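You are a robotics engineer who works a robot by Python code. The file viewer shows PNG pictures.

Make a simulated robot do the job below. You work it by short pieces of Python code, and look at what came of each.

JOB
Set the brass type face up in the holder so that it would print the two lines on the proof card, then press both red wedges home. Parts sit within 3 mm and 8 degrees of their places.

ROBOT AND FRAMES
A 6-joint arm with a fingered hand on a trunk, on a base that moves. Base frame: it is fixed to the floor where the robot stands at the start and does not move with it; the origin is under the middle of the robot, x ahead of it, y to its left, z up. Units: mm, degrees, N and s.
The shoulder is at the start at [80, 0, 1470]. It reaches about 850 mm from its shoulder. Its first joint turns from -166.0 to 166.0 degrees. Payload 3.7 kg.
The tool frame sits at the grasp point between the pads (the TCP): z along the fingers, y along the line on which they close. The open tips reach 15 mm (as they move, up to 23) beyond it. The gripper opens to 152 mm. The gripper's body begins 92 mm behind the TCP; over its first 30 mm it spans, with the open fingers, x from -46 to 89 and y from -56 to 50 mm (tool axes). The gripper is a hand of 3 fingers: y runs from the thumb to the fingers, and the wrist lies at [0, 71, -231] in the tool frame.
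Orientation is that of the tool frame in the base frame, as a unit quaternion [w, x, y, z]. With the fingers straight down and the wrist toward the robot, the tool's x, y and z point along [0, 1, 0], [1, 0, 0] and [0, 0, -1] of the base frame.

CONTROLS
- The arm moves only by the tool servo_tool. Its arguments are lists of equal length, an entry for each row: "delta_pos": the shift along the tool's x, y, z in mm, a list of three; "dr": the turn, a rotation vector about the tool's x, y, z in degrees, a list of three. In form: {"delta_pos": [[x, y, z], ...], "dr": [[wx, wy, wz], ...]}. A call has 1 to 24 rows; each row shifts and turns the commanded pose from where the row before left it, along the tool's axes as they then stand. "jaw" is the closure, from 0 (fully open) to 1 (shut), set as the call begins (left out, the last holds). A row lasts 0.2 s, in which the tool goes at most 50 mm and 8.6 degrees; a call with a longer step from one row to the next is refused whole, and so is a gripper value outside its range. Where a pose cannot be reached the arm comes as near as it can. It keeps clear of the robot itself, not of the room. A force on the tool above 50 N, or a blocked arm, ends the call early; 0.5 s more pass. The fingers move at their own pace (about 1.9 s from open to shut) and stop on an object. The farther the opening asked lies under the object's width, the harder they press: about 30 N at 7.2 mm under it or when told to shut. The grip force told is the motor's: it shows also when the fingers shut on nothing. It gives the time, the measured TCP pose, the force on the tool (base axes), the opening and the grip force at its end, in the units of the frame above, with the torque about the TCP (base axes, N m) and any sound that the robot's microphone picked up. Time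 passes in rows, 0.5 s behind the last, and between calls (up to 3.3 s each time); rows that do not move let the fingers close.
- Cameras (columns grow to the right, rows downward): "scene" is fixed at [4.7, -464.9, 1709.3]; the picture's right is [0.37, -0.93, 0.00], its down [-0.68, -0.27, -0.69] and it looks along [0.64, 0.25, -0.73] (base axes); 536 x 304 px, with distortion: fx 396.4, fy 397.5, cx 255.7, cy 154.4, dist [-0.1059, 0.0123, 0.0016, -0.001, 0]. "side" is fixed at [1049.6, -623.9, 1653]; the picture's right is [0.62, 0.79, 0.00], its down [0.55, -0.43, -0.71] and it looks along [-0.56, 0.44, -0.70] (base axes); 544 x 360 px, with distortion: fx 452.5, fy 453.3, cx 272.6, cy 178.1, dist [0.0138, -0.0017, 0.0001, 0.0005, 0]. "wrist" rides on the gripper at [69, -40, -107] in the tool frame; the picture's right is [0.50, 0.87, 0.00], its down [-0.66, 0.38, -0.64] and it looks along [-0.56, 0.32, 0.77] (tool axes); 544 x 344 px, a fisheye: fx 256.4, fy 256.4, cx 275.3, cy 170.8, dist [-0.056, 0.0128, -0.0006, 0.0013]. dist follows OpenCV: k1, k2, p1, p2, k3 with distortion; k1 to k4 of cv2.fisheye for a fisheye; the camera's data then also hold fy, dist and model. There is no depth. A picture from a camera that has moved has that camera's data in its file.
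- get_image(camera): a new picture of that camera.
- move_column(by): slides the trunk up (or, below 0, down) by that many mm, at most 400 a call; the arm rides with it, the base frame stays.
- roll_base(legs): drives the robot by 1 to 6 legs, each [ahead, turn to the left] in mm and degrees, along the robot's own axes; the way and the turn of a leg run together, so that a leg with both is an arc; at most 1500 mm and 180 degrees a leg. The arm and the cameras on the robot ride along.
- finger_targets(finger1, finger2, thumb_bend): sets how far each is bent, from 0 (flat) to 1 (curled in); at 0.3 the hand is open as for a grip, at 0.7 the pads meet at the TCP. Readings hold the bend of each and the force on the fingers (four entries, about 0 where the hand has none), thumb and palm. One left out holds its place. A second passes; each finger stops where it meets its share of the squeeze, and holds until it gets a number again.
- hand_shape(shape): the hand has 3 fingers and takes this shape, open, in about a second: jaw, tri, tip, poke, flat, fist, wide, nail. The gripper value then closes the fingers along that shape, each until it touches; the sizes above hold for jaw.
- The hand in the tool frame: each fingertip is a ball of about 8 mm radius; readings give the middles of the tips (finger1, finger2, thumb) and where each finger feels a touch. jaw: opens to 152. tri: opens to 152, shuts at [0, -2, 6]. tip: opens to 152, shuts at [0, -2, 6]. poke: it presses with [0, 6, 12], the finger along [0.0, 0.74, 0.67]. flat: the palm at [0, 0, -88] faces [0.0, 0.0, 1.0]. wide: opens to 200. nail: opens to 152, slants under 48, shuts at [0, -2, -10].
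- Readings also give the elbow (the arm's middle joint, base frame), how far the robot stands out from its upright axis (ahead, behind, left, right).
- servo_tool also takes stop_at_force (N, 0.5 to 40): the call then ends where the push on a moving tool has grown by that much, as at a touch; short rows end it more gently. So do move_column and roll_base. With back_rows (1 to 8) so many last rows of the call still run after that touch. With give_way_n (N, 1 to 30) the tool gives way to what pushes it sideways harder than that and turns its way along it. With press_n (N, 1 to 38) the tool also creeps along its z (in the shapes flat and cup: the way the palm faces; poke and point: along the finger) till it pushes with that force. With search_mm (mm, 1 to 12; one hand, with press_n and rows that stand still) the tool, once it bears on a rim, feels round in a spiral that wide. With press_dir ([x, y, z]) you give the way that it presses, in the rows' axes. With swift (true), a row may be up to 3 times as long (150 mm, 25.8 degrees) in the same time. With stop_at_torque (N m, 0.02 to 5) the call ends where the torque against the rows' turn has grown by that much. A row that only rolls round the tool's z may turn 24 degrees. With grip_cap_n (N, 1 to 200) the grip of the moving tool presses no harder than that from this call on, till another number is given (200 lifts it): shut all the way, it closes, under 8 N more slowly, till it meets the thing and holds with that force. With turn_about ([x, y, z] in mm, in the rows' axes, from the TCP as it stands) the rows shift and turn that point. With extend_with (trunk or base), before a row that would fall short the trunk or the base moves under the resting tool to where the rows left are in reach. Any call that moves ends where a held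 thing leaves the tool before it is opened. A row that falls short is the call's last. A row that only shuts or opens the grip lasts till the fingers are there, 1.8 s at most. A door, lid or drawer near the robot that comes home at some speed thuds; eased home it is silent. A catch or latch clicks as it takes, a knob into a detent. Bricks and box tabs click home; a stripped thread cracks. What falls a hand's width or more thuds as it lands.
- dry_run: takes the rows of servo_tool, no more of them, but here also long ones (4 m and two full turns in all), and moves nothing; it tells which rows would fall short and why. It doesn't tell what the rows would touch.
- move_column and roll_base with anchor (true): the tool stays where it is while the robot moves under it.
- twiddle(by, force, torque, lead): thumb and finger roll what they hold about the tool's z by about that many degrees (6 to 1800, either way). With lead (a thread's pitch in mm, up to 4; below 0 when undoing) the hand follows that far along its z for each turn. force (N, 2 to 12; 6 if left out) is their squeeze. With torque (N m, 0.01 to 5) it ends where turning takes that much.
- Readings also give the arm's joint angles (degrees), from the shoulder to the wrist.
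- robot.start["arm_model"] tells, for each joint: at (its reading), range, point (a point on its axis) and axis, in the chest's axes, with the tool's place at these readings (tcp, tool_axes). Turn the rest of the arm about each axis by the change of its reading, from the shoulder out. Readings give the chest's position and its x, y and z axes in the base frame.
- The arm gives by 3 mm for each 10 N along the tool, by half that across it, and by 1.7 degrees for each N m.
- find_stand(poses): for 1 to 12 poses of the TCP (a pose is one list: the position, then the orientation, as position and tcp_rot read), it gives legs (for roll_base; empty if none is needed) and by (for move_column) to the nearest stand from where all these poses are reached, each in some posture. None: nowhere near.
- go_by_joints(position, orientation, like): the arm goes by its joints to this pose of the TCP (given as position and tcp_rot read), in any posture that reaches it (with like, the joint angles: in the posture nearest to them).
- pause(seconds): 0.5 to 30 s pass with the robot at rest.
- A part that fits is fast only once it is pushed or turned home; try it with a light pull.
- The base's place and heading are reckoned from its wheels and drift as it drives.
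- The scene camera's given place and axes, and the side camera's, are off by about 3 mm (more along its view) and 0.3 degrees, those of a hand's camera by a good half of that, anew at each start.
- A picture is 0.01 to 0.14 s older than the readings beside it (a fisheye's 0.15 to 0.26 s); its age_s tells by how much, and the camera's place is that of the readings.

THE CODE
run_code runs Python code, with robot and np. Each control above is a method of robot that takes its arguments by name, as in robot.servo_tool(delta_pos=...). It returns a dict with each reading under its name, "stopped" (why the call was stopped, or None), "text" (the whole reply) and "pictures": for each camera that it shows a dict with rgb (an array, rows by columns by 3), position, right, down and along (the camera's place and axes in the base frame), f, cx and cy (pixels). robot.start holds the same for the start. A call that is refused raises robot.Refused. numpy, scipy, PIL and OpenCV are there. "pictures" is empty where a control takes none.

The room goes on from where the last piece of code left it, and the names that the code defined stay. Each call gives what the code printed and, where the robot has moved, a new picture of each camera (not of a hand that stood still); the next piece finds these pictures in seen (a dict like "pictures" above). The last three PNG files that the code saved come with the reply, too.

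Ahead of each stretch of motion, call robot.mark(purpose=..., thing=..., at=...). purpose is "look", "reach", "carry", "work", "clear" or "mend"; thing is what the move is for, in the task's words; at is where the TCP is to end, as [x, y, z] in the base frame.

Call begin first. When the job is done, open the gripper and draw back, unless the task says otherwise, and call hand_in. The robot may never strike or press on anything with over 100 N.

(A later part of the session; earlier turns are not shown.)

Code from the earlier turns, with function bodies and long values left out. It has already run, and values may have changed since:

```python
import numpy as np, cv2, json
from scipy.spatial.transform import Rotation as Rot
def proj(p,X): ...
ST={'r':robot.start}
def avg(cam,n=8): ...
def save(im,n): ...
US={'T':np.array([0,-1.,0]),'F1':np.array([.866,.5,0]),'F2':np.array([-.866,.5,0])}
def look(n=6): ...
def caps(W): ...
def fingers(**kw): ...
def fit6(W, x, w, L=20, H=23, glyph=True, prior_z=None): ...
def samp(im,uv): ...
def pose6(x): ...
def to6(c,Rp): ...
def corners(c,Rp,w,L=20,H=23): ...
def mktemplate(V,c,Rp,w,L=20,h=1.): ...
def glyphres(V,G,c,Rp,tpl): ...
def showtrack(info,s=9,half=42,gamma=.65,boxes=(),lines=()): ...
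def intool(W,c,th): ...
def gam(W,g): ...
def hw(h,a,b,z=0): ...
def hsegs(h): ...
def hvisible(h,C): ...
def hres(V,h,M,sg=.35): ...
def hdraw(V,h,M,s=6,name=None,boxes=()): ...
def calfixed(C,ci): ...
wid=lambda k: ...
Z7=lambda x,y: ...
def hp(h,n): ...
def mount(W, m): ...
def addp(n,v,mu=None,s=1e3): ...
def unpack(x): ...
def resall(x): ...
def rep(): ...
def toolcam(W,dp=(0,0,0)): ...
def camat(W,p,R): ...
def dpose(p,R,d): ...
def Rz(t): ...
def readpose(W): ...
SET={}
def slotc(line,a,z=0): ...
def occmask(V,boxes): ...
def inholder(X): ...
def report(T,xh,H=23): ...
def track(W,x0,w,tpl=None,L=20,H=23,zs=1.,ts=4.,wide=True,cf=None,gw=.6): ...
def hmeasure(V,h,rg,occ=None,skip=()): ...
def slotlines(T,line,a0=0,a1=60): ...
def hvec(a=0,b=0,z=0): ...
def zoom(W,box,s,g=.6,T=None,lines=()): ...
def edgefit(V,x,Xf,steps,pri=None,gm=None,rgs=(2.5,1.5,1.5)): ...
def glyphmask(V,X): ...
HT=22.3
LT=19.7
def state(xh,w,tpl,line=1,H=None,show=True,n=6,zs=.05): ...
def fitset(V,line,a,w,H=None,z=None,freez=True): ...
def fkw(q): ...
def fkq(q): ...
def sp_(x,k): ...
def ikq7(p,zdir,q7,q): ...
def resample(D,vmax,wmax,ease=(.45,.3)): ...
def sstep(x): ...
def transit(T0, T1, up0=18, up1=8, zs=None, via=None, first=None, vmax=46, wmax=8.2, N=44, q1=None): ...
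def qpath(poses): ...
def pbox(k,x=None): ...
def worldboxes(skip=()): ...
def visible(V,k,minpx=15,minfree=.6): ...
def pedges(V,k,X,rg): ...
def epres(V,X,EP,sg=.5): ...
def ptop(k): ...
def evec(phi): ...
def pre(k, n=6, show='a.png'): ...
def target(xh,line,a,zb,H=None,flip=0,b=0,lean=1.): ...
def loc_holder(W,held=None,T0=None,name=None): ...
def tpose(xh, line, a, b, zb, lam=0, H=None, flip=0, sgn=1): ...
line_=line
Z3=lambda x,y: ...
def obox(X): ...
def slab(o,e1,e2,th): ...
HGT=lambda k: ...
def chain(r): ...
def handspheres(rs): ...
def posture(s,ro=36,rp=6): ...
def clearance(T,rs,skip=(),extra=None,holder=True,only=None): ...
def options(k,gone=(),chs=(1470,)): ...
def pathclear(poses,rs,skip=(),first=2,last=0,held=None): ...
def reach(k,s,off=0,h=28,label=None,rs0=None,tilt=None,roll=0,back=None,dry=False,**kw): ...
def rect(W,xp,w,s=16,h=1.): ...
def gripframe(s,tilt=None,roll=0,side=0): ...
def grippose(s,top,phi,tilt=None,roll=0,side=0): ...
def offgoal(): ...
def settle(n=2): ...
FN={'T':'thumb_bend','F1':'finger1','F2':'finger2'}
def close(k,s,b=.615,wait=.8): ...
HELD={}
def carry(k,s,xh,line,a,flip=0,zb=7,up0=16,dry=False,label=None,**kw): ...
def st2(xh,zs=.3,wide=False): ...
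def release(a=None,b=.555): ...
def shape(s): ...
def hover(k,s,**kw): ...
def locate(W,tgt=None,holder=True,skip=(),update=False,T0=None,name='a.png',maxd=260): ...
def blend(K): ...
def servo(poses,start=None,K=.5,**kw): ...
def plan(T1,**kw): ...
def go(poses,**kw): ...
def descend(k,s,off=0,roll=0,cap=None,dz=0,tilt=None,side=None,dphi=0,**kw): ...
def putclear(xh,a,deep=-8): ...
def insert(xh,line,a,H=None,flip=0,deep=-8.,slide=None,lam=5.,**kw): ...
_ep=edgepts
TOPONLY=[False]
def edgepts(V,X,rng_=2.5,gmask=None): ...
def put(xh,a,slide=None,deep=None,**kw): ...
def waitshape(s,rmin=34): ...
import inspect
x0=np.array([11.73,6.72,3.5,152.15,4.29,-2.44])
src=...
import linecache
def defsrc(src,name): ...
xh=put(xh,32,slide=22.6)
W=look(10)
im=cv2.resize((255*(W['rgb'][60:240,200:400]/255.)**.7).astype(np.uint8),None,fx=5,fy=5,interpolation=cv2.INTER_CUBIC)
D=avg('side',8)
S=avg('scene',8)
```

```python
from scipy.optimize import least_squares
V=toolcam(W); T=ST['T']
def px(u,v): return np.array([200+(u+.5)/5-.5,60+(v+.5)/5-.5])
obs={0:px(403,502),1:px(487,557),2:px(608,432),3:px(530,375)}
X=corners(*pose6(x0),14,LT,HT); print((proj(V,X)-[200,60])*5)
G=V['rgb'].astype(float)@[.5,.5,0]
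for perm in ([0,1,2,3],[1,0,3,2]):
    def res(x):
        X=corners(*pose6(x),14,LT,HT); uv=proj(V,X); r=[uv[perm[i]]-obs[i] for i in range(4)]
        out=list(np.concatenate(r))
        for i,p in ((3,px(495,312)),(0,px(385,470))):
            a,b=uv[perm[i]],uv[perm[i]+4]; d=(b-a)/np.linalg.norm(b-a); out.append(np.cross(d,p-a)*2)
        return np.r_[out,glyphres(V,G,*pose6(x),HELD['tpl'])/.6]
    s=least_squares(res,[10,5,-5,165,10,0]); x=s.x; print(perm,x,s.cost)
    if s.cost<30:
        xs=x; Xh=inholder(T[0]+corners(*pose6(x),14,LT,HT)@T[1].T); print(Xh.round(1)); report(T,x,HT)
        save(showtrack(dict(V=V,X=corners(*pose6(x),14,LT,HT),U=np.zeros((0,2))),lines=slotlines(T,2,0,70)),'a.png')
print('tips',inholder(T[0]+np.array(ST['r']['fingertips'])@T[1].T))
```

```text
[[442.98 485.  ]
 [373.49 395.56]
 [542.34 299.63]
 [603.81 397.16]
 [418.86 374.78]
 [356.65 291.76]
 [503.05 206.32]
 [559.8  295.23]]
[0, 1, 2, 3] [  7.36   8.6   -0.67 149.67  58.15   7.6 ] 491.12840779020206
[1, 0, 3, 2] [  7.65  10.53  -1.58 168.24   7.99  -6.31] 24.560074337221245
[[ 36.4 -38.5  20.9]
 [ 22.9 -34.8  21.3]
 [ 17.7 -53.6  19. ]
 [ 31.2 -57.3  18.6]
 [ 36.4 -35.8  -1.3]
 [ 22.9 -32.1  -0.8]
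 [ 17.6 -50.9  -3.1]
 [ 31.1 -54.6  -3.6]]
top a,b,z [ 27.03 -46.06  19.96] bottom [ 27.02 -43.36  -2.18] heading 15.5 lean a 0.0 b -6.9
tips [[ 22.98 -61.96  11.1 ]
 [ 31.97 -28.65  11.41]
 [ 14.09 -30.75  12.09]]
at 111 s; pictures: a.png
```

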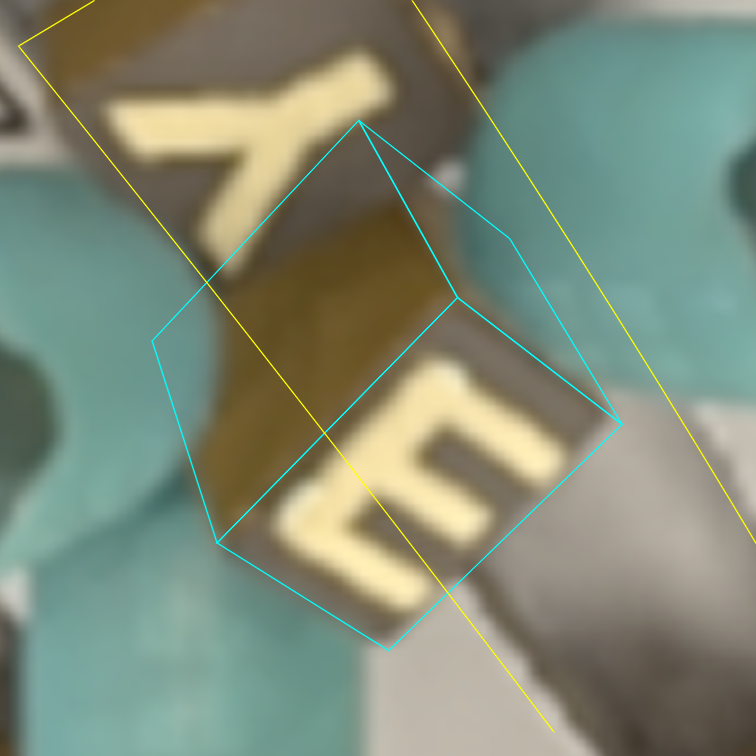

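```python
perm=[1,0,3,2]
def res2(x):
    Xh=inholder(T[0]+corners(*pose6(x),14,LT,HT)@T[1].T)
    return np.r_[res(x),(Xh[4:6,2].min()-0)*5]
xs=least_squares(res2,xs).x; print(xs); report(T,xs,HT)
p,R=ST['T']; T1=tpose(xs,2,35,.6,4.0,4,HT,0)
ps=[(p+[0,.3,2.5],R),(p+[0,1.2,5],R)]+line_(p+[0,1.2,5],R,*T1,[.25,.55,.85,1])
ps+= [ps[-1]]*3
qpath(ps); print(T1[0]-p); print(clearance(T1,posture('F1',28),holder=False)[:2])
robot.mark(purpose='mend',thing='brass type E',at=T1[0].round(1).tolist())
r=servo(ps); print(r['finger forces'],r['fingertips'],r.get('touch'),r['stopped'])
xh=st2(xs,zs=.5)
```

```text
[  8.45   9.88  -2.97 168.41   8.3   -5.66]
top a,b,z [ 25.98 -46.42  21.29] bottom [ 25.75 -43.88  -0.86] heading 15.7 lean a 0.6 b -6.5
rows 9 q min [  31.   30.    0.   56.  -25.  -68. -148.] max [  32.   33.    0.   62.  -18.  -61. -131.] ik err 0.0 max tilt 8 end [  31.   33.    0.   56.  -25.  -68. -131.]
[-4.59  5.95  4.27]
[(-4.5, 'Y', 'T0'), (11.4, 'Ta', 'F20')]
[2.8, 4.2, 0.1, 0.1, 7.3, 0.0] [[23.6, 13.5, 7.6], [-9.5, 5.0, 8.2], [-0.2, -7.7, 6.3]] [[17.0, 11.4, 6.8], [-3.3, 4.9, 8.3], [2.4, -6.2, 11.5]] None
loc 224 med px 0.13 shift [ 0.68  0.56  0.84 -0.2   0.03  0.01]
tool [ 623.29 -284.27  932.88] yaw 104.41 off cmd [4.83 0.84 2.07] [-0.33 -0.21 -0.07]
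in hand [  8.32  10.29  -1.44 167.87   8.09  -2.49] e 0.16 far foot [ 35.88 -33.82   4.66] near foot [ 36.02 -53.51   4.29]
top a,b,z [ 36.25 -44.08  26.77] bottom [ 35.95 -43.67   4.47] heading -0.4 lean a 0.8 b -1.1
at 113 s; pictures: scene, wrist, side, a.png
```

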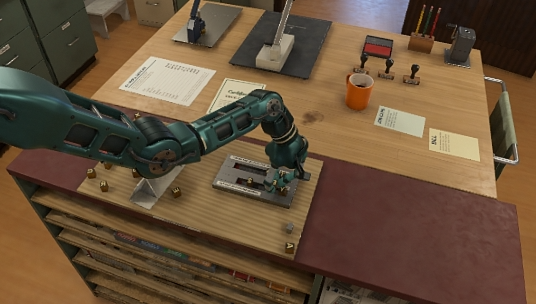

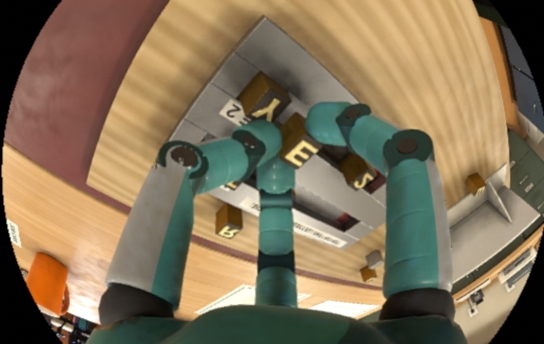

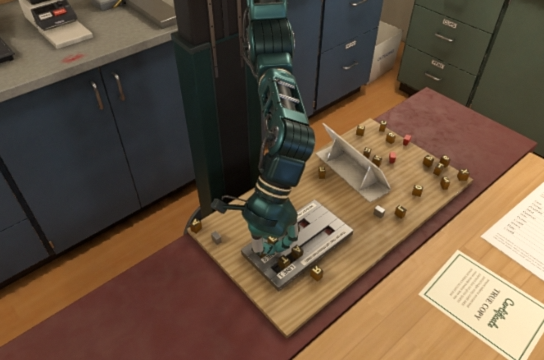

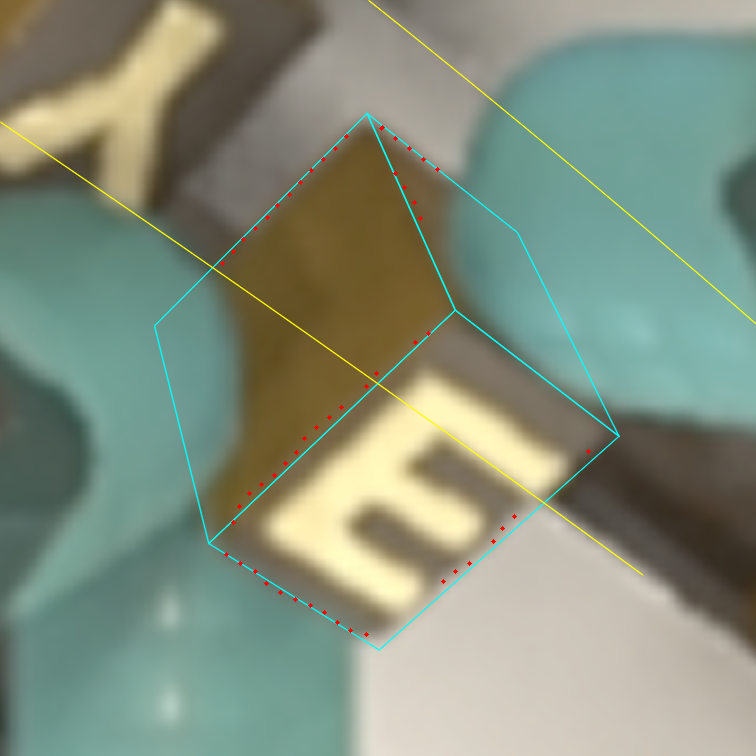

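```python
print(ST['reset']); print(r['text'])
print('tips',inholder(ST['T'][0]+np.array(ST['r']['fingertips'])@ST['T'][1].T))
```

```text
False
time: 112.6
position: [622.8, -284.9, 932.9]
tcp_rot: [-0.022, -0.126, 0.99, 0.062]
force: [3.8, 1.1, 2.5]
mean force: [4.09, 0.33, 1.91]
wrist_torque: [-0.01, -0.06, 0.05]
gripper_width: 15.6
finger_force: 6.8
shape: fingers
bend: [0.6, 0.68, 0.7]
finger forces: [2.8, 4.2, 0.1, 0.1, 7.3, 0.0]
fingertips: [[23.6, 13.5, 7.6], [-9.5, 5.0, 8.2], [-0.2, -7.7, 6.3]]
touch: [[17.0, 11.4, 6.8], [-3.3, 4.9, 8.3], [2.4, -6.2, 11.5]]
joint angles: [30.5, 33.8, 0.0, 56.1, -25.3, -68.5, -130.6]
elbow: [391.5, -113.0, 1205.8]
joints allow a turn about the tool's z of: [40.0, -30.0]
trunk travel left (down, up): [-830.0, 10.0]
robot x, y, heading: [123.5, -2.5, 0.2]
stands out: [559.0, 268.0, 304.0, 378.0]
chest position: [124.3, 0.3, 1470.6]
chest axes: [[1.0, 0.001, -0.0006], [-0.001, 1.0, -0.0003], [0.0006, 0.0003, 1.0]]
tips [[ 37.28 -60.14  18.63]
 [ 35.89 -26.09  16.05]
 [ 21.42 -32.54  16.63]]
at 113 s; pictures: none, as the robot has not moved
```

```python
pc,Rc=ST['cmd']; d=hvec(11,0,0)
ps=[(pc+d*f,Rc) for f in (.3,.7,1,1,1,1)]
robot.mark(purpose='mend',thing='brass type E',at=ps[-1][0].round(1).tolist())
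r=servo(ps,start=ST['cmd']); print(r['finger forces'],r['fingertips'],r.get('touch'),r['force'],r['stopped'])
xh=st2(xh,zs=.5)
print('tips',inholder(ST['T'][0]+np.array(ST['r']['fingertips'])@ST['T'][1].T))
```

```text
[2.5, 2.4, 0.0, 0.0, 0.0, 0.1] [[23.6, 13.5, 7.6], [-11.3, 5.8, 7.2], [-0.5, -8.0, 6.6]] [[16.1, 12.3, 6.0], [-2.7, 6.9, 8.2], None] [0.4, 0.6, -0.8] None
loc 196 med px 0.12 shift [ 0.17 -0.07  0.01 -0.1   0.02  0.04]
tool [ 619.81 -273.94  930.37] yaw 104.46 off cmd [ 1.87  0.2  -0.44] [-0.14  0.05  0.  ]
in hand [  7.29  10.52  -0.81 169.9    7.05  -3.49] e 0.12 far foot [ 47.76 -35.68   1.69] near foot [ 47.21 -55.36   1.15]
top a,b,z [ 47.23 -46.13  23.71] bottom [ 47.48 -45.52   1.42] heading 1.6 lean a -0.6 b -1.6
tips [[ 47.76 -63.17  16.27]
 [ 47.45 -27.47  14.57]
 [ 31.74 -35.21  13.74]]
at 114 s; pictures: scene, wrist, side, a.png
```

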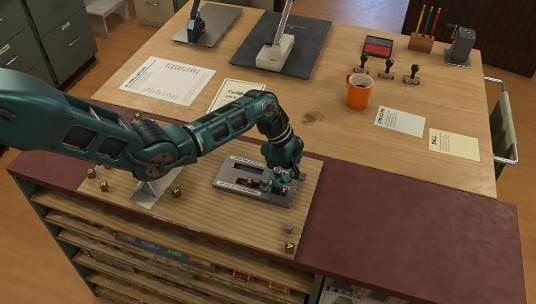

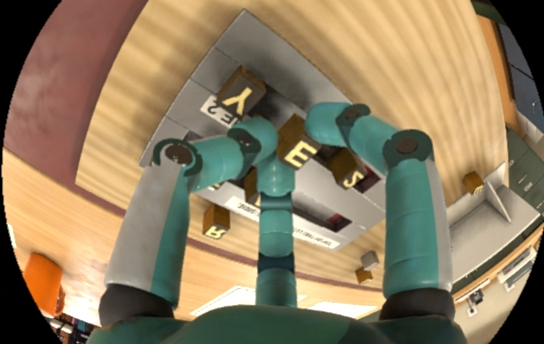

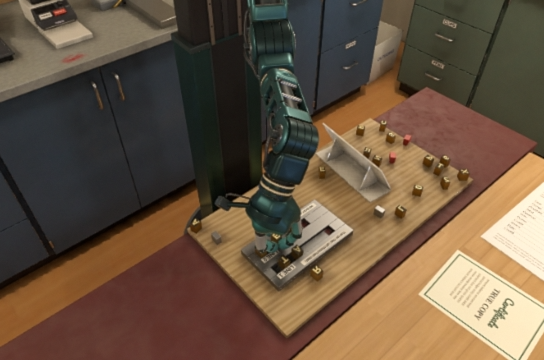

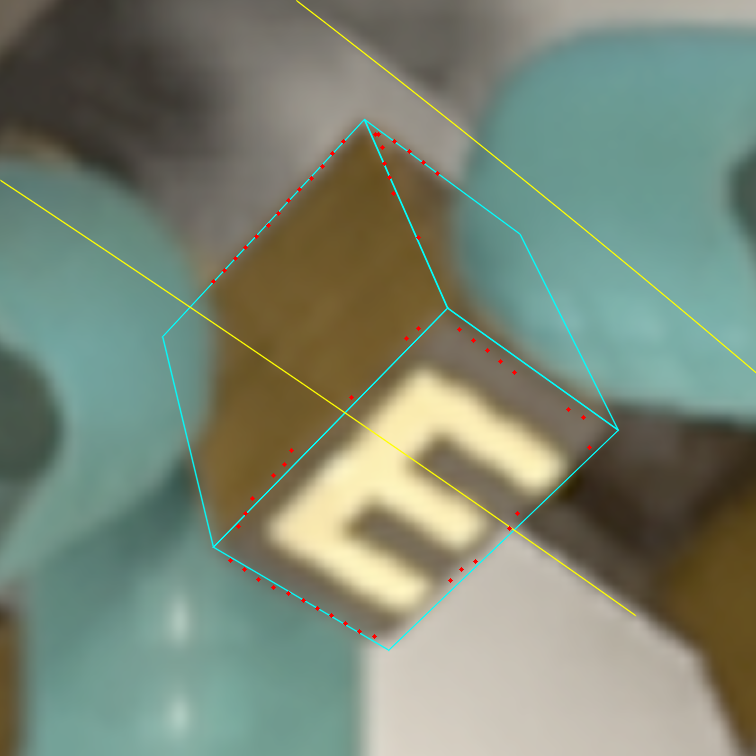

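```python
def insert(xh,line,a,H=None,flip=0,deep=-8.,slide=None,lam=7.,skip=0,**kw):
    path=[(1.5,3.0,lam),(1.5,1.2,lam),(1.4,-.6,lam),(0,-1.0,lam),(-1.3,-1.3,lam),(-2.1,-1.8,lam),(-1.8,max(-3.3,deep+.9),lam*.6),(-1.1,max(-5.6,deep+.5),lam*.25),(-.5,deep+.2,0)][skip:]
    ps=[tpose(xh,line,a,b,z,l,H,flip) for b,z,l in path]
    p,R=ST['T']; ps=line_(p,R,*ps[0],[.55])+ps
    if slide is not None:
        D=slide-a; n=min(11,max(1,int(np.ceil(abs(D)/5)))); fr=np.linspace(0,1,n+1)[1:]
        ps+=[tpose(xh,line,a+D*f,-.2,deep,0,H,flip) for f in fr]
    else: ps.append(tpose(xh,line,a,-.2,deep,0,H,flip))
    return servo((ps+[ps[-1]]*2)[:24],**kw)
robot.mark(purpose='carry',thing='brass type E',at=tpose(xh,2,45,0,-3.6,0,HT,0)[0].round(1).tolist())
r=insert(xh,2,45.5,HT,0,deep=-3.6,skip=1,stop_at_force=5,K=.7); print(r['finger forces'],r['fingertips'],r.get('touch'),r['force'],r['stopped'])
xh2=st2(xh,zs=.5)
print('tips',inholder(ST['T'][0]+np.array(ST['r']['fingertips'])@ST['T'][1].T))
```

```text
[3.1, 5.4, 0.0, 0.0, 0.0, 0.0] [[23.6, 13.5, 7.6], [-8.4, 4.9, 7.0], [-0.8, -8.5, 7.1]] [[16.9, 12.0, 6.6], [-3.3, 6.0, 7.4], None] [1.9, -0.3, 0.4] None
loc 189 med px 0.14 shift [ 0.15  0.72 -0.42 -0.01  0.03 -0.06]
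tool [ 617.96 -275.43  925.54] yaw 102.47 off cmd [0.38 0.63 0.33] [-0.31  0.06 -0.13]
in hand [  8.68  10.61  -0.68 168.66  11.56  -6.12] e 0.11 far foot [ 44.13 -37.99  -2.65] near foot [ 44.56 -57.65  -3.82]
top a,b,z [ 46.01 -49.1   18.96] bottom [ 44.34 -47.82  -3.24] heading -1.3 lean a 4.3 b -3.3
tips [[ 47.08 -64.93  12.03]
 [ 44.23 -32.     9.6 ]
 [ 29.79 -37.22   8.4 ]]
at 117 s; pictures: scene, wrist, side, a.png
```

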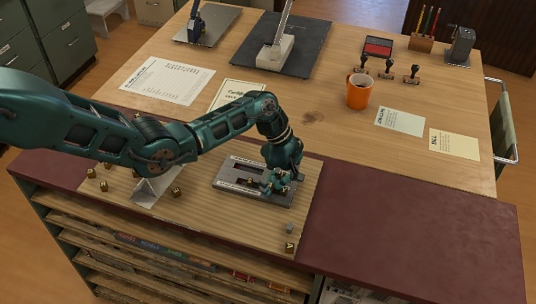

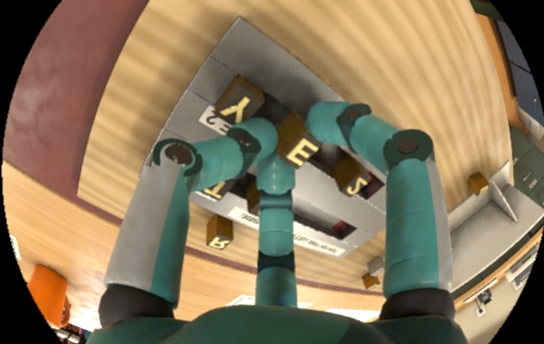

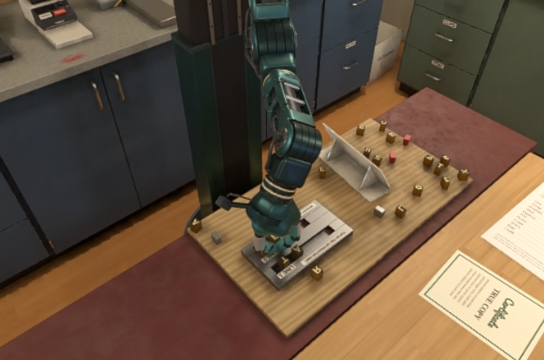

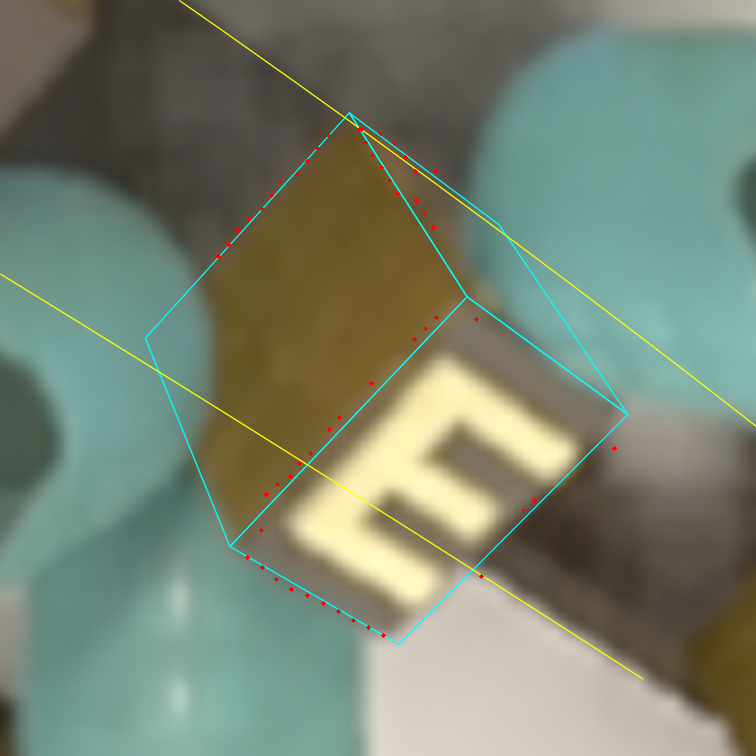

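```python
robot.mark(purpose='clear',thing='brass type E',at=(ST['T'][0]+[0,0,16]).round(1).tolist())
r=fingers(finger1=.555,finger2=.665); print(r['finger forces'],r['fingertips'],[l for l in r['text'].split('\n') if 'sound' in l or 'heard' in l])
W=look(8); T=loc_holder(W); V=camat(W,*T)
print(fitset(V,2,44,14))
```

```text
[0.0, 0.4, 0.1, 0.1, 0.0, 0.0] [[30.3, 17.7, 6.6], [-13.2, 6.9, 6.6], [0.3, -8.5, 6.5]] []
loc 208 med px 0.14 shift [ 0.4  -0.31  0.29 -0.01  0.06 -0.02]
(array([43.49, -0.43, 14.67, -0.35]), {'V': {'position': array([ 568.93, -339.42, 1030.53]), 'right': array([-0.67,  0.73,  0.14]), 'down': array([0.62, 0.45, 0.64]), 'along': array([ 0.4 ,  0.52, -0.76]), 'f': 256.4, 'cx': 275.3, 'cy': 170.8, 'fy': 256.4, 'dist': array([-0.06,  0.01, -0.  ,  0.  ]), 'model': 'fisheye', 'age_s': 0.212, 'rgb': array([[[0, 0, 0],
        [0, 0, 0],
        [0, 0, 0],
        ...,
        [0, 0, 0],
        [0, 0, 0],
        [0, 0, 0]],

       [[0, 0, 0],
        [0, 0, 0],
        [0, 0, 0],
        ...,
        [1, 0, 0],
        [0, 0, 0],
        [0, 0, 0]],

       [[0, 0, 0],
        [0, 0, 0],
        [1, 0, 0],
        ...,
        [0, 1, 0],
        [0, 0, 0],
        [0, 0, 0]],

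       ...,

       [[0, 0, 0],
        [1, 1, 1],
        [0, 0, 0],
        ...,
        [0, 0, 0],
        [0, 0, 0],
        [1, 1, 0]],

       [[0, 0, 0],
        [0, 0, 0],
        [0, 0, 0],
        ...,
        [0, 0, 0],
        [0, 1, 0],
        [0, 0, 0]],

       [[0, 0, 0],
        [0, 0, 0],
        [1, 1, 1],
        ...,
        [0, 1, 1],
        [0, 0, 0],
        [0, 0, 0]]], shape=(344, 544, 3), dtype=uint8), 'sd': np.float64(6.652521633809421), 'read': {'stopped': None, 'text': 'taken', 'taken': '', 'pictures': {'wrist': {'position': array([ 566.9, -339.8, 1031.2]), 'right': array([-0.67,  0.73,  0.14]), 'down': array([0.62, 0.45, 0.64]), 'along': array([ 0.41,  0.51, -0.76]), 'f': 256.4, 'cx': 275.3, 'cy': 170.8, 'fy': 256.4, 'dist': array([-0.06,  0.01, -0.  ,  0.  ]), 'model': 'fisheye', 'age_s': 0.212, 'rgb': array([[[0, 0, 0],
        [2, 0, 1],
        [1, 0, 1],
        ...,
        [0, 0, 0],
        [0, 0, 0],
        [0, 0, 0]],

       [[0, 0, 0],
        [0, 0, 0],
        [1, 0, 1],
        ...,
        [0, 0, 0],
        [1, 1, 1],
        [0, 0, 0]],

       [[2, 2, 0],
        [1, 0, 0],
        [1, 0, 0],
        ...,
        [1, 0, 0],
        [0, 0, 0],
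        [1, 1, 2]],

       ...,

       [[0, 0, 0],
        [0, 0, 0],
        [1, 1, 1],
        ...,
        [1, 1, 1],
        [0, 0, 0],
        [3, 1, 2]],

       [[1, 0, 0],
        [0, 0, 0],
        [0, 0, 0],
        ...,
        [0, 0, 0],
        [2, 2, 2],
        [1, 0, 1]],

       [[0, 0, 0],
        [1, 0, 0],
        [3, 2, 2],
        ...,
        [0, 1, 1],
        [1, 1, 1],
        [0, 0, 0]]], shape=(344, 544, 3), dtype=uint8)}}}}, 'X': array([[ 617.71, -262.21,  923.71],
       [ 618.29, -276.2 ,  923.71],
       [ 598.61, -277.02,  923.71],
       [ 598.02, -263.04,  923.71],
       [ 617.71, -262.21,  909.04],
       [ 618.29, -276.2 ,  909.04],
       [ 598.61, -277.02,  909.04],
       [ 598.02, -263.04,  909.04]]), 'U': array([[289.81, 163.72],
       [288.44, 162.63],
       [287.08, 161.49],
       [285.54, 160.63],
       [283.85, 160.  ],
       [282.14, 159.37],
       [280.71, 158.24],
       [279.28, 157.07],
       [277.77, 156.02],
       [276.29, 154.89],
       [274.82, 153.7 ],
       [289.99, 135.06],
       [291.13, 133.75],
       [292.39, 132.55],
       [298.68, 129.  ],
       [300.22, 130.18],
       [301.79, 131.28],
       [303.44, 132.25],
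       [305.03, 133.26],
       [306.65, 134.21],
       [308.15, 135.3 ],
       [309.68, 136.32],
       [311.16, 137.39],
       [312.48, 138.65],
       [298.3 , 157.12],
       [300.02, 156.43],
       [304.27, 150.97],
       [306.45, 150.7 ],
       [307.12, 148.91],
       [313.9 , 143.24],
       [297.64, 125.22],
       [296.92, 123.07],
       [296.03, 121.08],
       [294.45, 115.15],
       [295.94, 116.21],
       [297.5 , 117.15],
       [298.9 , 118.28],
       [300.33, 119.35],
       [301.8 , 120.35],
       [303.28, 121.29],
       [304.65, 122.39],
       [306.01, 123.47],
       [307.31, 124.6 ],
       [308.61, 125.72],
       [313.65, 135.51],
       [312.95, 133.71],
       [312.11, 132.03],
       [311.36, 130.34],
       [310.81, 128.6 ]]), 'e': np.float64(0.17102172213507197), 'n': 49})
at 118 s; pictures: scene, wrist, side
```

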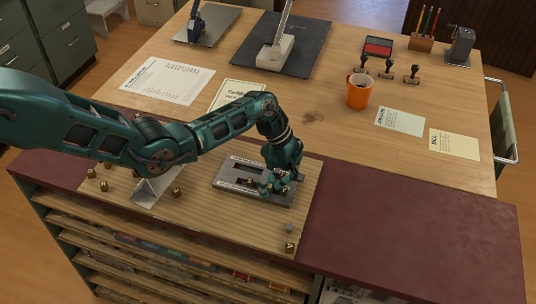

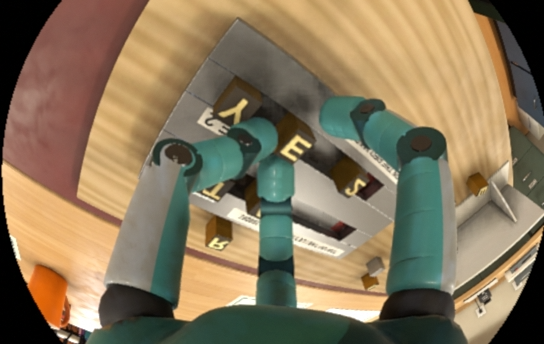

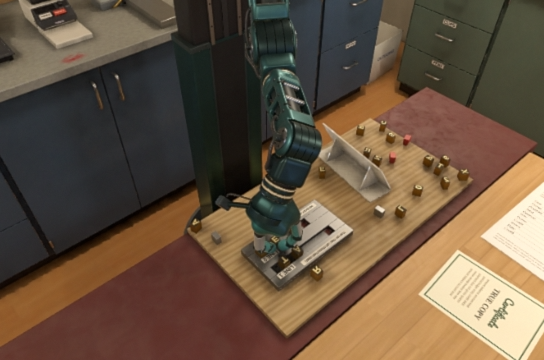

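```python
SET['Ea']=(2,43.5); ST['T']=T; ST['back']=hvec(0,1.5,0); ST['s']='F1'
def release(a=None,b=.555):
    k=HELD['k']; s=HELD['s']; robot.mark(purpose='clear',thing=('red wedge' if k[0]=='w' else 'space' if k[0]=='s' else 'brass type '+k[0]),at=(ST['T'][0]+[0,0,16]).round(1).tolist())
    T=ST['T']; r=fingers(**{FN[s]:b}); print('released',r['finger forces'],r['fingertips'],r['force'],[l for l in r['text'].split('\n') if 'sound' in l or 'heard' in l])
    if a is not None: SET[k]=(HELD['line'],a)
    u=T[1]@US[s]; u[2]=0; ST['back']=-1.5*u/np.linalg.norm(u); ST['s']=s; ST['T']=T
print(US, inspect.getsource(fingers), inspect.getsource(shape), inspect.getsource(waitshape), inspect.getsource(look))
print(ST['T'][1]@US['F1'])
ps=reach('Ab','F1',180,rs0=posture('F1'),back=ST['back'],dry=True,zs=960)
print(options('Ab'))
```

```text
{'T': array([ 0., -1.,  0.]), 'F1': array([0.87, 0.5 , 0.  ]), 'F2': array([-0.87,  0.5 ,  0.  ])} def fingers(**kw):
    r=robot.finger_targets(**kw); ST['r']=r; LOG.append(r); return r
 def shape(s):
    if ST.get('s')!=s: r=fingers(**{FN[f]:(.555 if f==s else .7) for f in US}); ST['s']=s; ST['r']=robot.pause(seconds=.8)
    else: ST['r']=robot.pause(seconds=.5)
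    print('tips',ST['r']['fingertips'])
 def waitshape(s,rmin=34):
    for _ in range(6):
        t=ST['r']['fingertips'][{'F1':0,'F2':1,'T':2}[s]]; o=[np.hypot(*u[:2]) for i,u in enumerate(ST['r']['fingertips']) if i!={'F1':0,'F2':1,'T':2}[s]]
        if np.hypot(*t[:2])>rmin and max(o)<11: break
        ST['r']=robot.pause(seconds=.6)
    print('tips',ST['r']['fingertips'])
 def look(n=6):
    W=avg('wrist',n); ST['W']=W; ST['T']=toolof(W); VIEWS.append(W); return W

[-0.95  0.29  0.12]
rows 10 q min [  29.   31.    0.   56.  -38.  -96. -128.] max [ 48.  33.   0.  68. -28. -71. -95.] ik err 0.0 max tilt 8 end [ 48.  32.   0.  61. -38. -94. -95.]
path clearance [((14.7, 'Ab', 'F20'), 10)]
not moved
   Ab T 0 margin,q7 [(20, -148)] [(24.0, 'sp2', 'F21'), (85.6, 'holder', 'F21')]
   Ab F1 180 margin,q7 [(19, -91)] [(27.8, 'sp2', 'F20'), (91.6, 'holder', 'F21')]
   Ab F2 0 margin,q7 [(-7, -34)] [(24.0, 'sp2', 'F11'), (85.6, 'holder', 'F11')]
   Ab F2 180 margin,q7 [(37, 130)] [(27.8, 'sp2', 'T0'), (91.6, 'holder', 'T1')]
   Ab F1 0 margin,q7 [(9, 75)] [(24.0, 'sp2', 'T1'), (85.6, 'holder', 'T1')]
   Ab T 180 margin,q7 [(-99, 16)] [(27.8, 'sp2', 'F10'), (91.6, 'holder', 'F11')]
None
at 118 s; pictures: none, as the robot has not moved
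```

```python
ps=reach('Ab','F1',180,rs0=posture('F1'),back=ST['back'],zs=960)
ST['s']=None
hover('Ab','F1')
D=avg('side',8); S=avg('scene',8)
save(np.hstack([cv2.resize(D['rgb'][205:295,230:330].astype(np.uint8),None,fx=7,fy=7,interpolation=cv2.INTER_CUBIC),cv2.resize(S['rgb'][130:220,225:325].astype(np.uint8),None,fx=7,fy=7,interpolation=cv2.INTER_CUBIC)]),'b.png')
```

```text
rows 10 q min [  29.   31.    0.   56.  -38.  -96. -128.] max [ 48.  33.   0.  68. -28. -71. -95.] ik err 0.0 max tilt 8 end [ 48.  32.   0.  61. -38. -94. -95.]
path clearance [((14.7, 'Ab', 'F20'), 10)]
t 120.2 pos [468.3, -383.2, 944.5] yaw 44.2 z [-0.02  0.07 -1.  ] F [-1.2, 0.7, -0.2] w 26.1 ff 0.0 stop None
   q [47.5, 32.0, 0.0, 61.0, -38.3, -94.2, -95.5] tips [[32.0, 17.7, 6.0], [-13.8, 7.8, 5.9], [0.3, -8.5, 6.5]] bend [0.55, 0.66, 0.7] [0.0, 0.0, 0.0, 0.1, 0.0, 0.0]
tips [[32.0, 17.7, 6.0], [-7.9, 5.5, 6.9], [0.3, -8.5, 6.8]]
shift [ 1.75  0.22  0.19 -0.1   0.13 -0.1 ] holder pts 169
   sp2 [ 519.7  -352.58    0.03] moved [ 0.4  0.4 -1.8] n 57 e 0.13
   Ab [ 466.81 -369.09  -73.03] moved [1.5 0.2 2.8] n 71 e 0.09
tool [ 469.94 -382.43  944.6 ] yaw 44.16 off cmd [ 1.2   0.57 -0.57] [-0.05  0.32  0.05]
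at 122 s; pictures: scene, wrist, side, a.png, b.png
```

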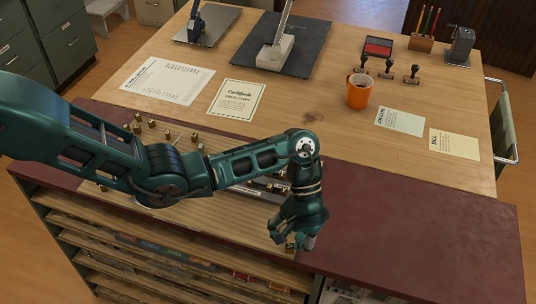

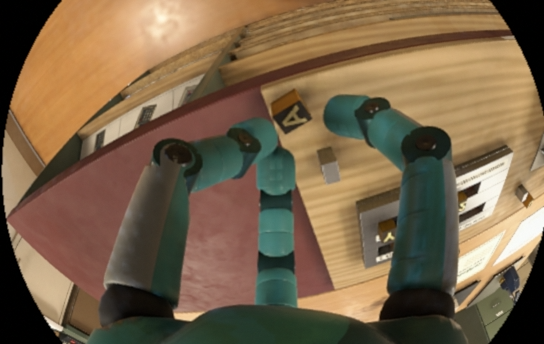

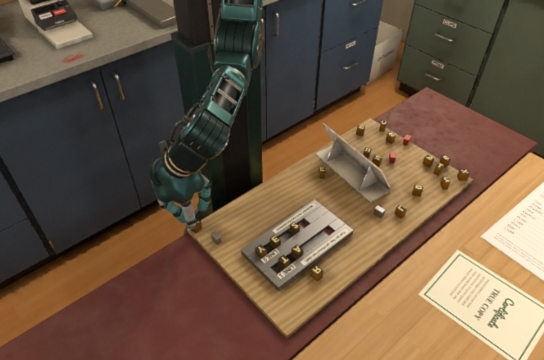

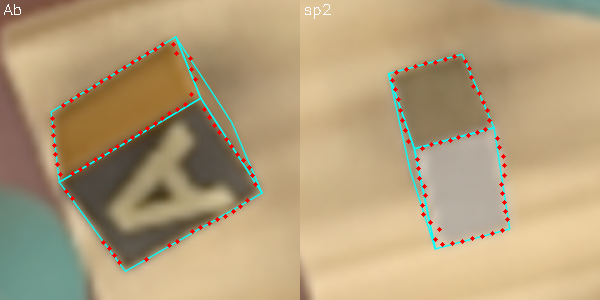

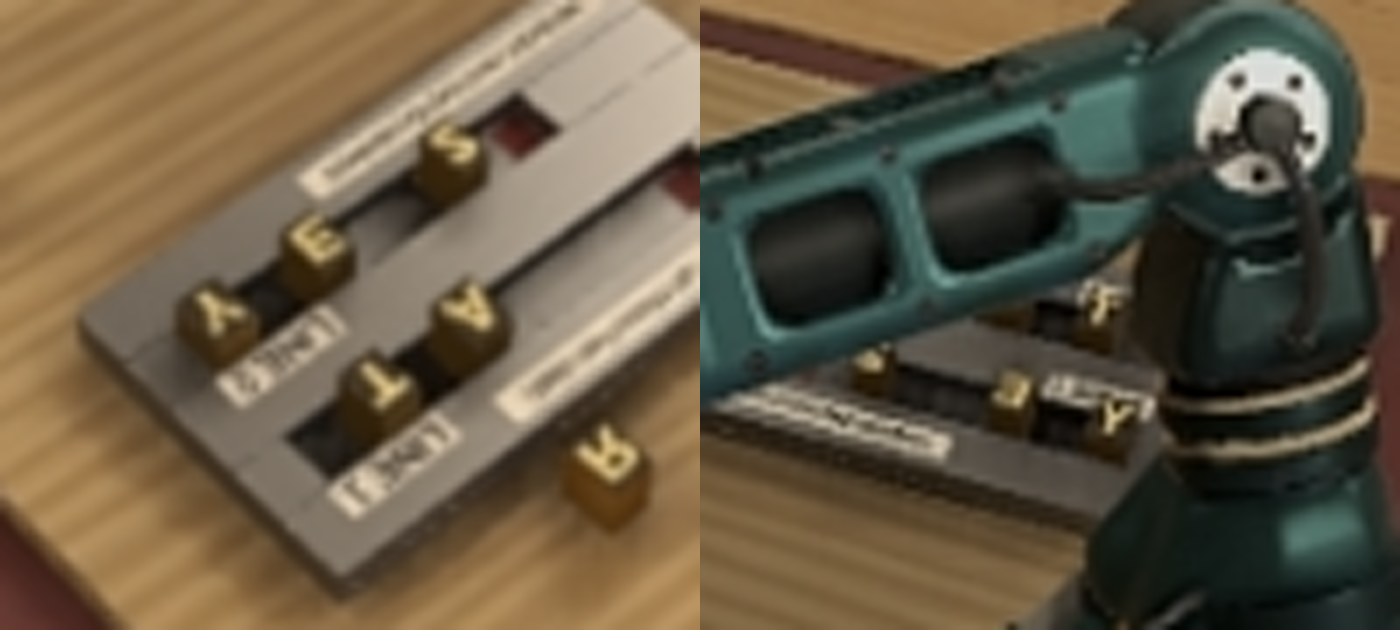

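```python
r=descend('Ab','F1',180,cap=16); print(r['stopped'],r['finger forces'])
pre('Ab'); offgoal()
```

```text
None [0.1, 0.0, 0.0, 0.0, 0.0, 0.1]
shift [ 0.8  -1.62  0.38  0.11 -0.03 -0.03] holder pts 163
   Ab [ 467.08 -368.91  -72.76] moved [0.3 0.2 0.3] n 92 e 0.11
tool [ 472.51 -384.    917.55] yaw 46.88 off cmd [ 0.8  -1.62  0.38] [ 0.11 -0.03 -0.03]
in tool [ 14.12   7.26   3.04 150.5    2.11  -3.51] e 0.11 92
hand off its goal: toward single -1.78, across 0.29, up 0.38
at 124 s; pictures: scene, wrist, side, a.png
```

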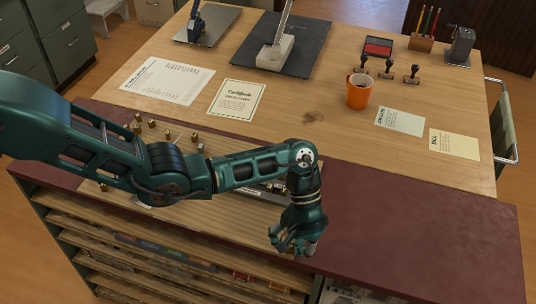

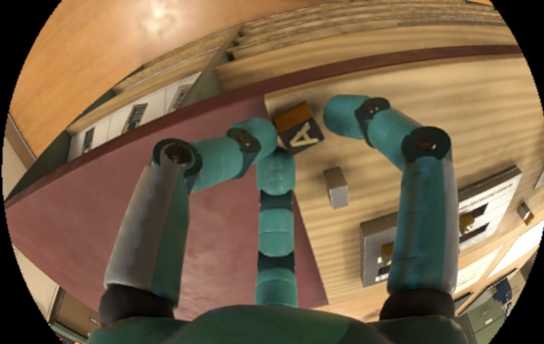

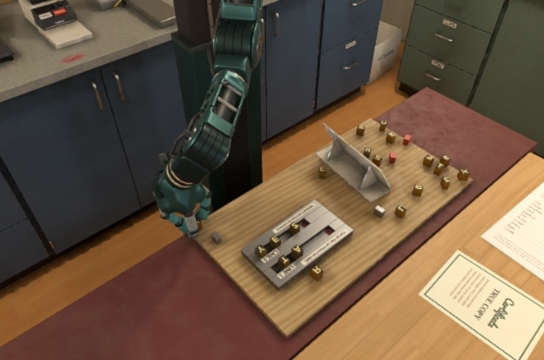

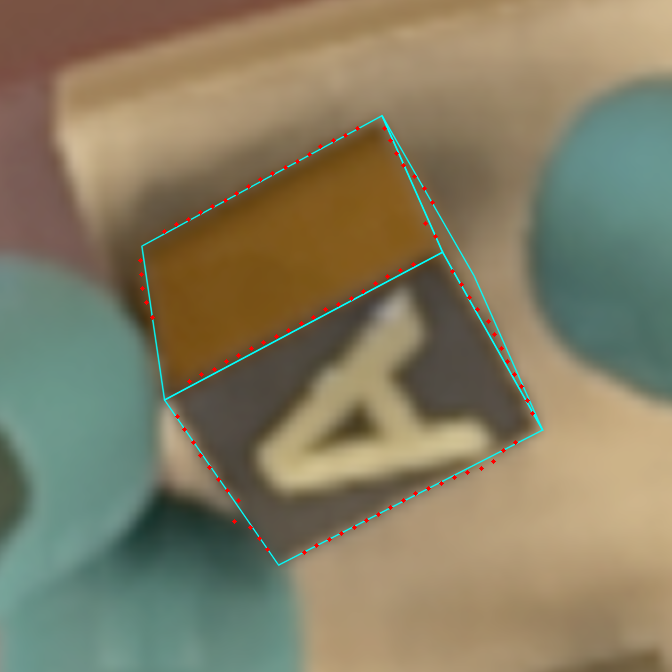

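```python
xh=close('Ab','F1',.63,wait=.5)
_=carry('Ab','F1',xh,2,67,flip=0,dry=True,zs=955)
putclear(xh,67); putclear(xh,37)
```

```text
forces [4.7, 3.2, 0.0, 0.0, 2.6, 0.0] tips [[25.5, 14.1, 8.2], [-7.0, 4.0, 6.3], [-0.7, -9.3, 5.5]] touch [[18.8, 10.1, 7.2], [-2.4, 5.6, 7.2], [2.9, -3.7, 6.1]]
in hand [ 12.05   5.97   2.99 148.78   3.23  -5.4 ] g 0.09 e 0.08 66
rows 13 q min [  25.   23.    0.   56.  -38.  -92. -148.] max [ 48.  32.   0.  79. -22. -67. -95.] ik err 0.0 max tilt 4 end [  25.   24.    0.   74.  -23.  -67. -147.]
path clearance [((8.9, 'Ea', 'T0'), 13)]
held piece clearance 7
not moved
clear at 67 shut [(2.8, 'Ea', 'T0'), (5.9, '2a', 'F20')] open [(2.8, 'Ea', 'T0'), (5.9, '2a', 'F20')]
clear at 37 shut [(-2.7, 'Ea', 'F10'), (5.4, 'Y', 'T0')] open [(-2.6, 'Ea', 'F20'), (5.4, 'Y', 'T0')]
at 125 s; pictures: scene, wrist, side, a.png
```

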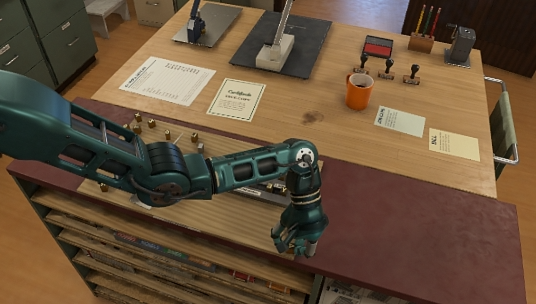

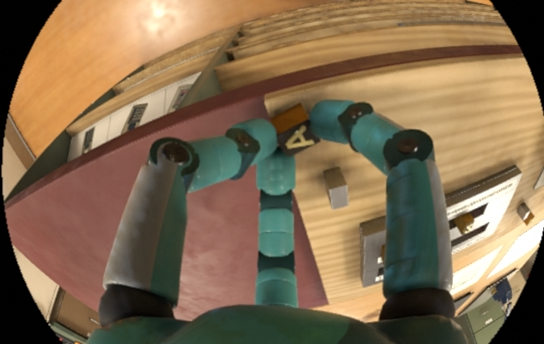

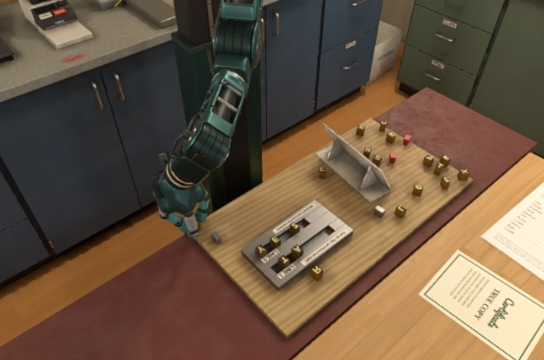

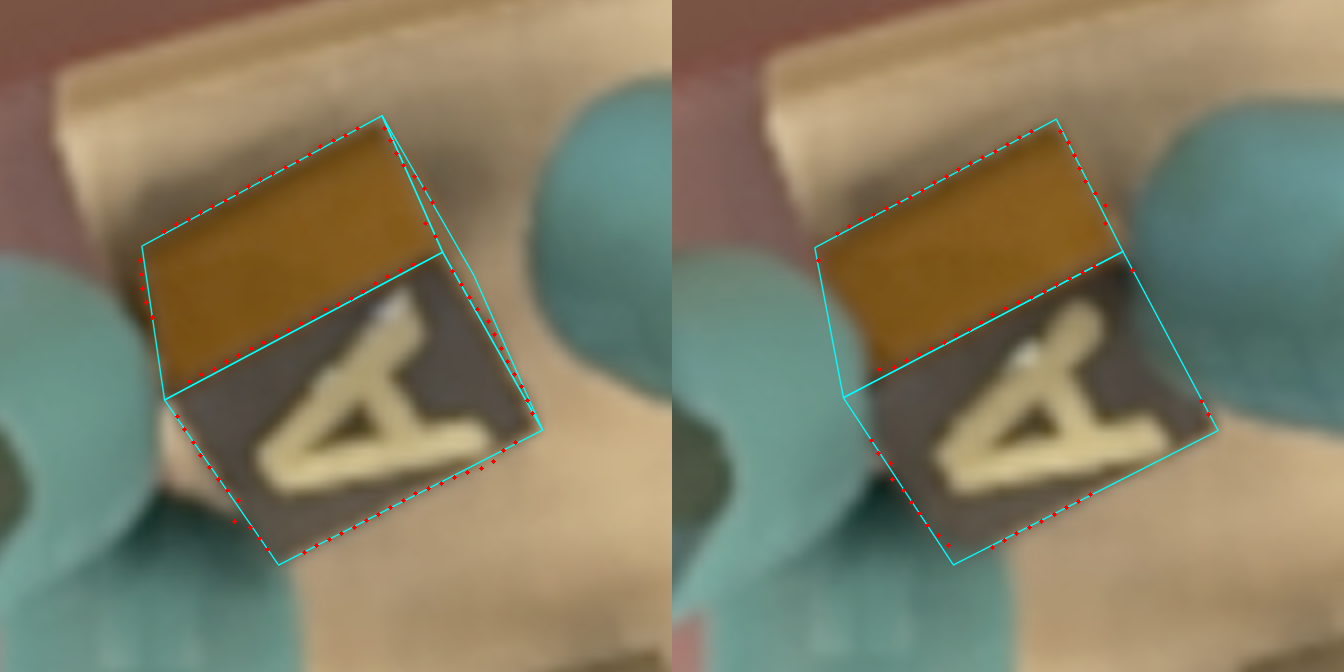

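```python
xh=carry('Ab','F1',xh,2,68.5,flip=0,zs=955,zb=6)
putclear(xh,68.5)
print('tips',inholder(ST['T'][0]+np.array(ST['r']['fingertips'])@ST['T'][1].T))
```

```text
rows 13 q min [  25.   23.    0.   56.  -38.  -92. -148.] max [ 48.  32.   0.  79. -23. -67. -95.] ik err 0.0 max tilt 4 end [  25.   24.    0.   74.  -23.  -67. -147.]
path clearance [((9.2, 'Ea', 'T0'), 13)]
held piece clearance 6
forces [4.5, 3.3, 0.0, 0.0, 2.7, 0.0] tips [[25.5, 14.1, 8.2], [-7.0, 4.0, 6.3], [0.4, -8.8, 4.2]] None
loc 257 med px 0.18 shift [-0.51 -1.    0.71 -0.02  0.1  -0.08]
tool [ 623.14 -242.88  938.13] yaw 123.79 off cmd [ 2.62 -0.03 -1.29] [ 0.22 -0.21 -0.13]
in hand [ 12.08   6.01   3.16 148.44   4.62  -7.43] e 0.12 far foot [ 68.35 -33.91   5.45] near foot [ 68.51 -53.53   3.67]
top a,b,z [ 68.4  -45.74  26.77] bottom [ 68.43 -43.72   4.56] heading -0.5 lean a -0.1 b -5.2
clear at 68.5 shut [(3.7, 'Ea', 'T0'), (4.8, '2a', 'F20')] open [(3.7, 'Ea', 'T0'), (4.8, '2a', 'F20')]
tips [[ 68.41 -61.7   22.71]
 [ 76.55 -28.59  22.58]
 [ 61.76 -28.19  24.61]]
at 129 s; pictures: scene, wrist, side, a.png
```

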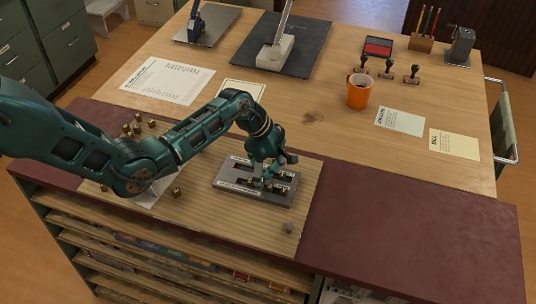

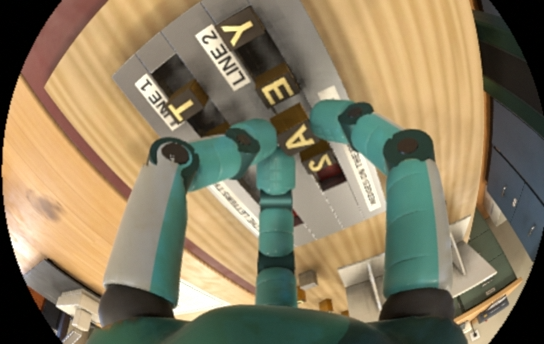

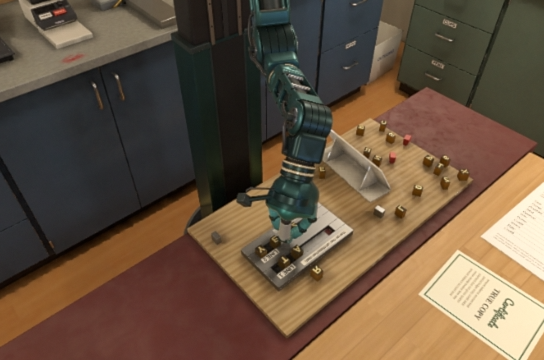

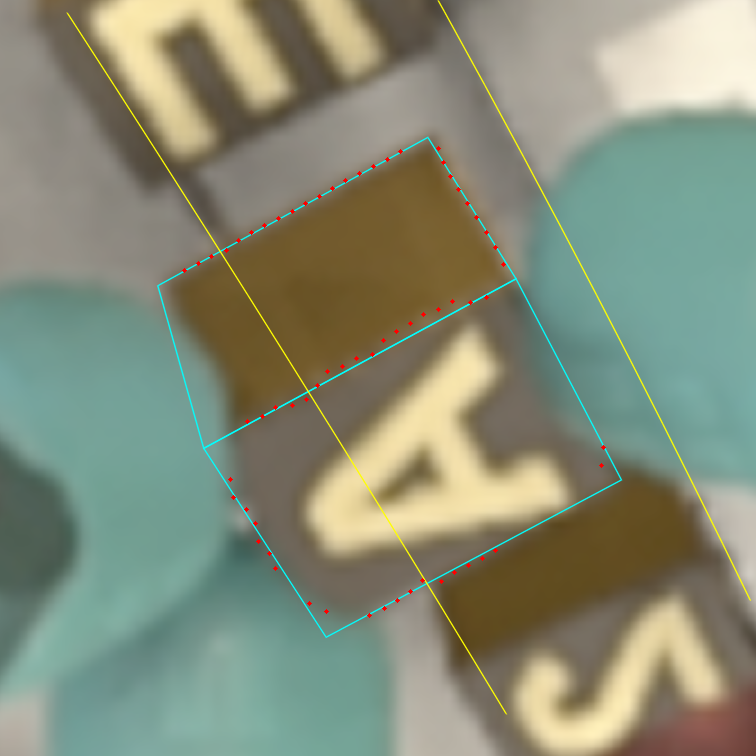

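```python
def blend(K=.5):
    p,R=ST['T']; pc,Rc=ST['cmd']; d=p-pc; w=Rot.from_matrix(R@Rc.T).as_rotvec()
    return p-np.clip(.35*d,-.45,.45),Rot.from_rotvec(-.4*w).as_matrix()@R
def tipsh(): print('tips',inholder(ST['T'][0]+np.array(ST['r']['fingertips'])@ST['T'][1].T).round(1).tolist())
def slide(xh,a0,a1,deep,step=5,**kw):
    k=HELD['k']; D=a1-a0; n=min(18,max(1,int(np.ceil(abs(D)/step))))
    ps=[tpose(xh,HELD['line'],a0+D*f,0,deep,0,HGT(k),HELD['flip']) for f in np.linspace(0,1,n+1)[1:]]
    kw.setdefault('stop_at_force',5); r=servo(ps+[ps[-1]]*2,**kw); print('slid F',r['force'],r['finger forces'],r['stopped'])
    TOPONLY[0]=True
    try: x=st2(xh,zs=.3); tipsh(); return x
    finally: TOPONLY[0]=False
def put(xh,a,to=None,deep=None,**kw):
    k=HELD['k']; H=HGT(k); c,Rp=pose6(xh)
    if deep is None:
        low=max(-(np.array(t)-c)@Rp[:,2] for t in ST['r']['fingertips'])+8.8; deep=max(-(H-low-1.2),-9.3)
    print('deep %.1f'%deep); kw.setdefault('stop_at_force',5); HELD['deep']=deep
    r=insert(xh,HELD['line'],a,H,HELD['flip'],deep,None,**kw); print('F',r['force'],r['finger forces'],r['stopped'])
    TOPONLY[0]=True
    try: x=st2(xh,zs=1.); tipsh()
    finally: TOPONLY[0]=False
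    ok=np.linalg.norm(x[:3]-xh[:3])<2.5 and abs(x[3]-xh[3])<6 and not r['stopped']
    if not ok: print('NOT IN?'); return x
    if to is not None: xx=xh.copy(); xx[:2]=x[:2]; x=slide(xx,a,to,deep)
    return x
xh=put(xh,68.5,to=37.2)
```

```text
deep -6.6
F [2.6, 0.5, -1.4] [4.3, 3.9, 0.0, 0.0, 4.0, 0.0] None
loc 315 med px 0.17 shift [ 0.53  0.13  0.05 -0.04  0.19 -0.06]
tool [ 619.91 -241.97  926.62] yaw 123.91 off cmd [-0.96  0.81  0.76] [-0.13  0.2  -0.07]
in hand [ 11.81   5.95   3.75 148.69   4.36  -9.81] e 0.18 far foot [ 69.98 -38.4   -6.07] near foot [ 69.97 -58.09  -6.65]
top a,b,z [ 69.46 -48.9   15.92] bottom [ 69.98 -48.24  -6.36] heading 0.0 lean a -1.3 b -1.7
tips [[69.3, -65.3, 14.0], [78.6, -31.7, 11.1], [63.1, -31.7, 11.9]]
slid F [1.0, 1.4, -0.8] [4.2, 3.5, 0.0, 0.0, 3.5, 0.0] None
loc 253 med px 0.14 shift [ 0.22  0.13 -0.16 -0.08  0.07 -0.01]
tool [ 621.79 -274.13  925.05] yaw 123.92 off cmd [-0.54  0.   -0.84] [-0.15  0.05 -0.07]
in hand [ 11.98   5.86   3.18 148.58   2.22  -8.1 ] e 0.11 far foot [ 37.93 -39.    -7.51] near foot [ 37.96 -58.7   -7.25]
top a,b,z [ 37.07 -48.57  14.9 ] bottom [ 37.94 -48.85  -7.38] heading -0.1 lean a -2.2 b 0.7
tips [[37.0, -65.0, 12.4], [46.4, -31.3, 9.6], [30.9, -31.3, 10.3]]
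at 133 s; pictures: scene, wrist, side, a.png
```

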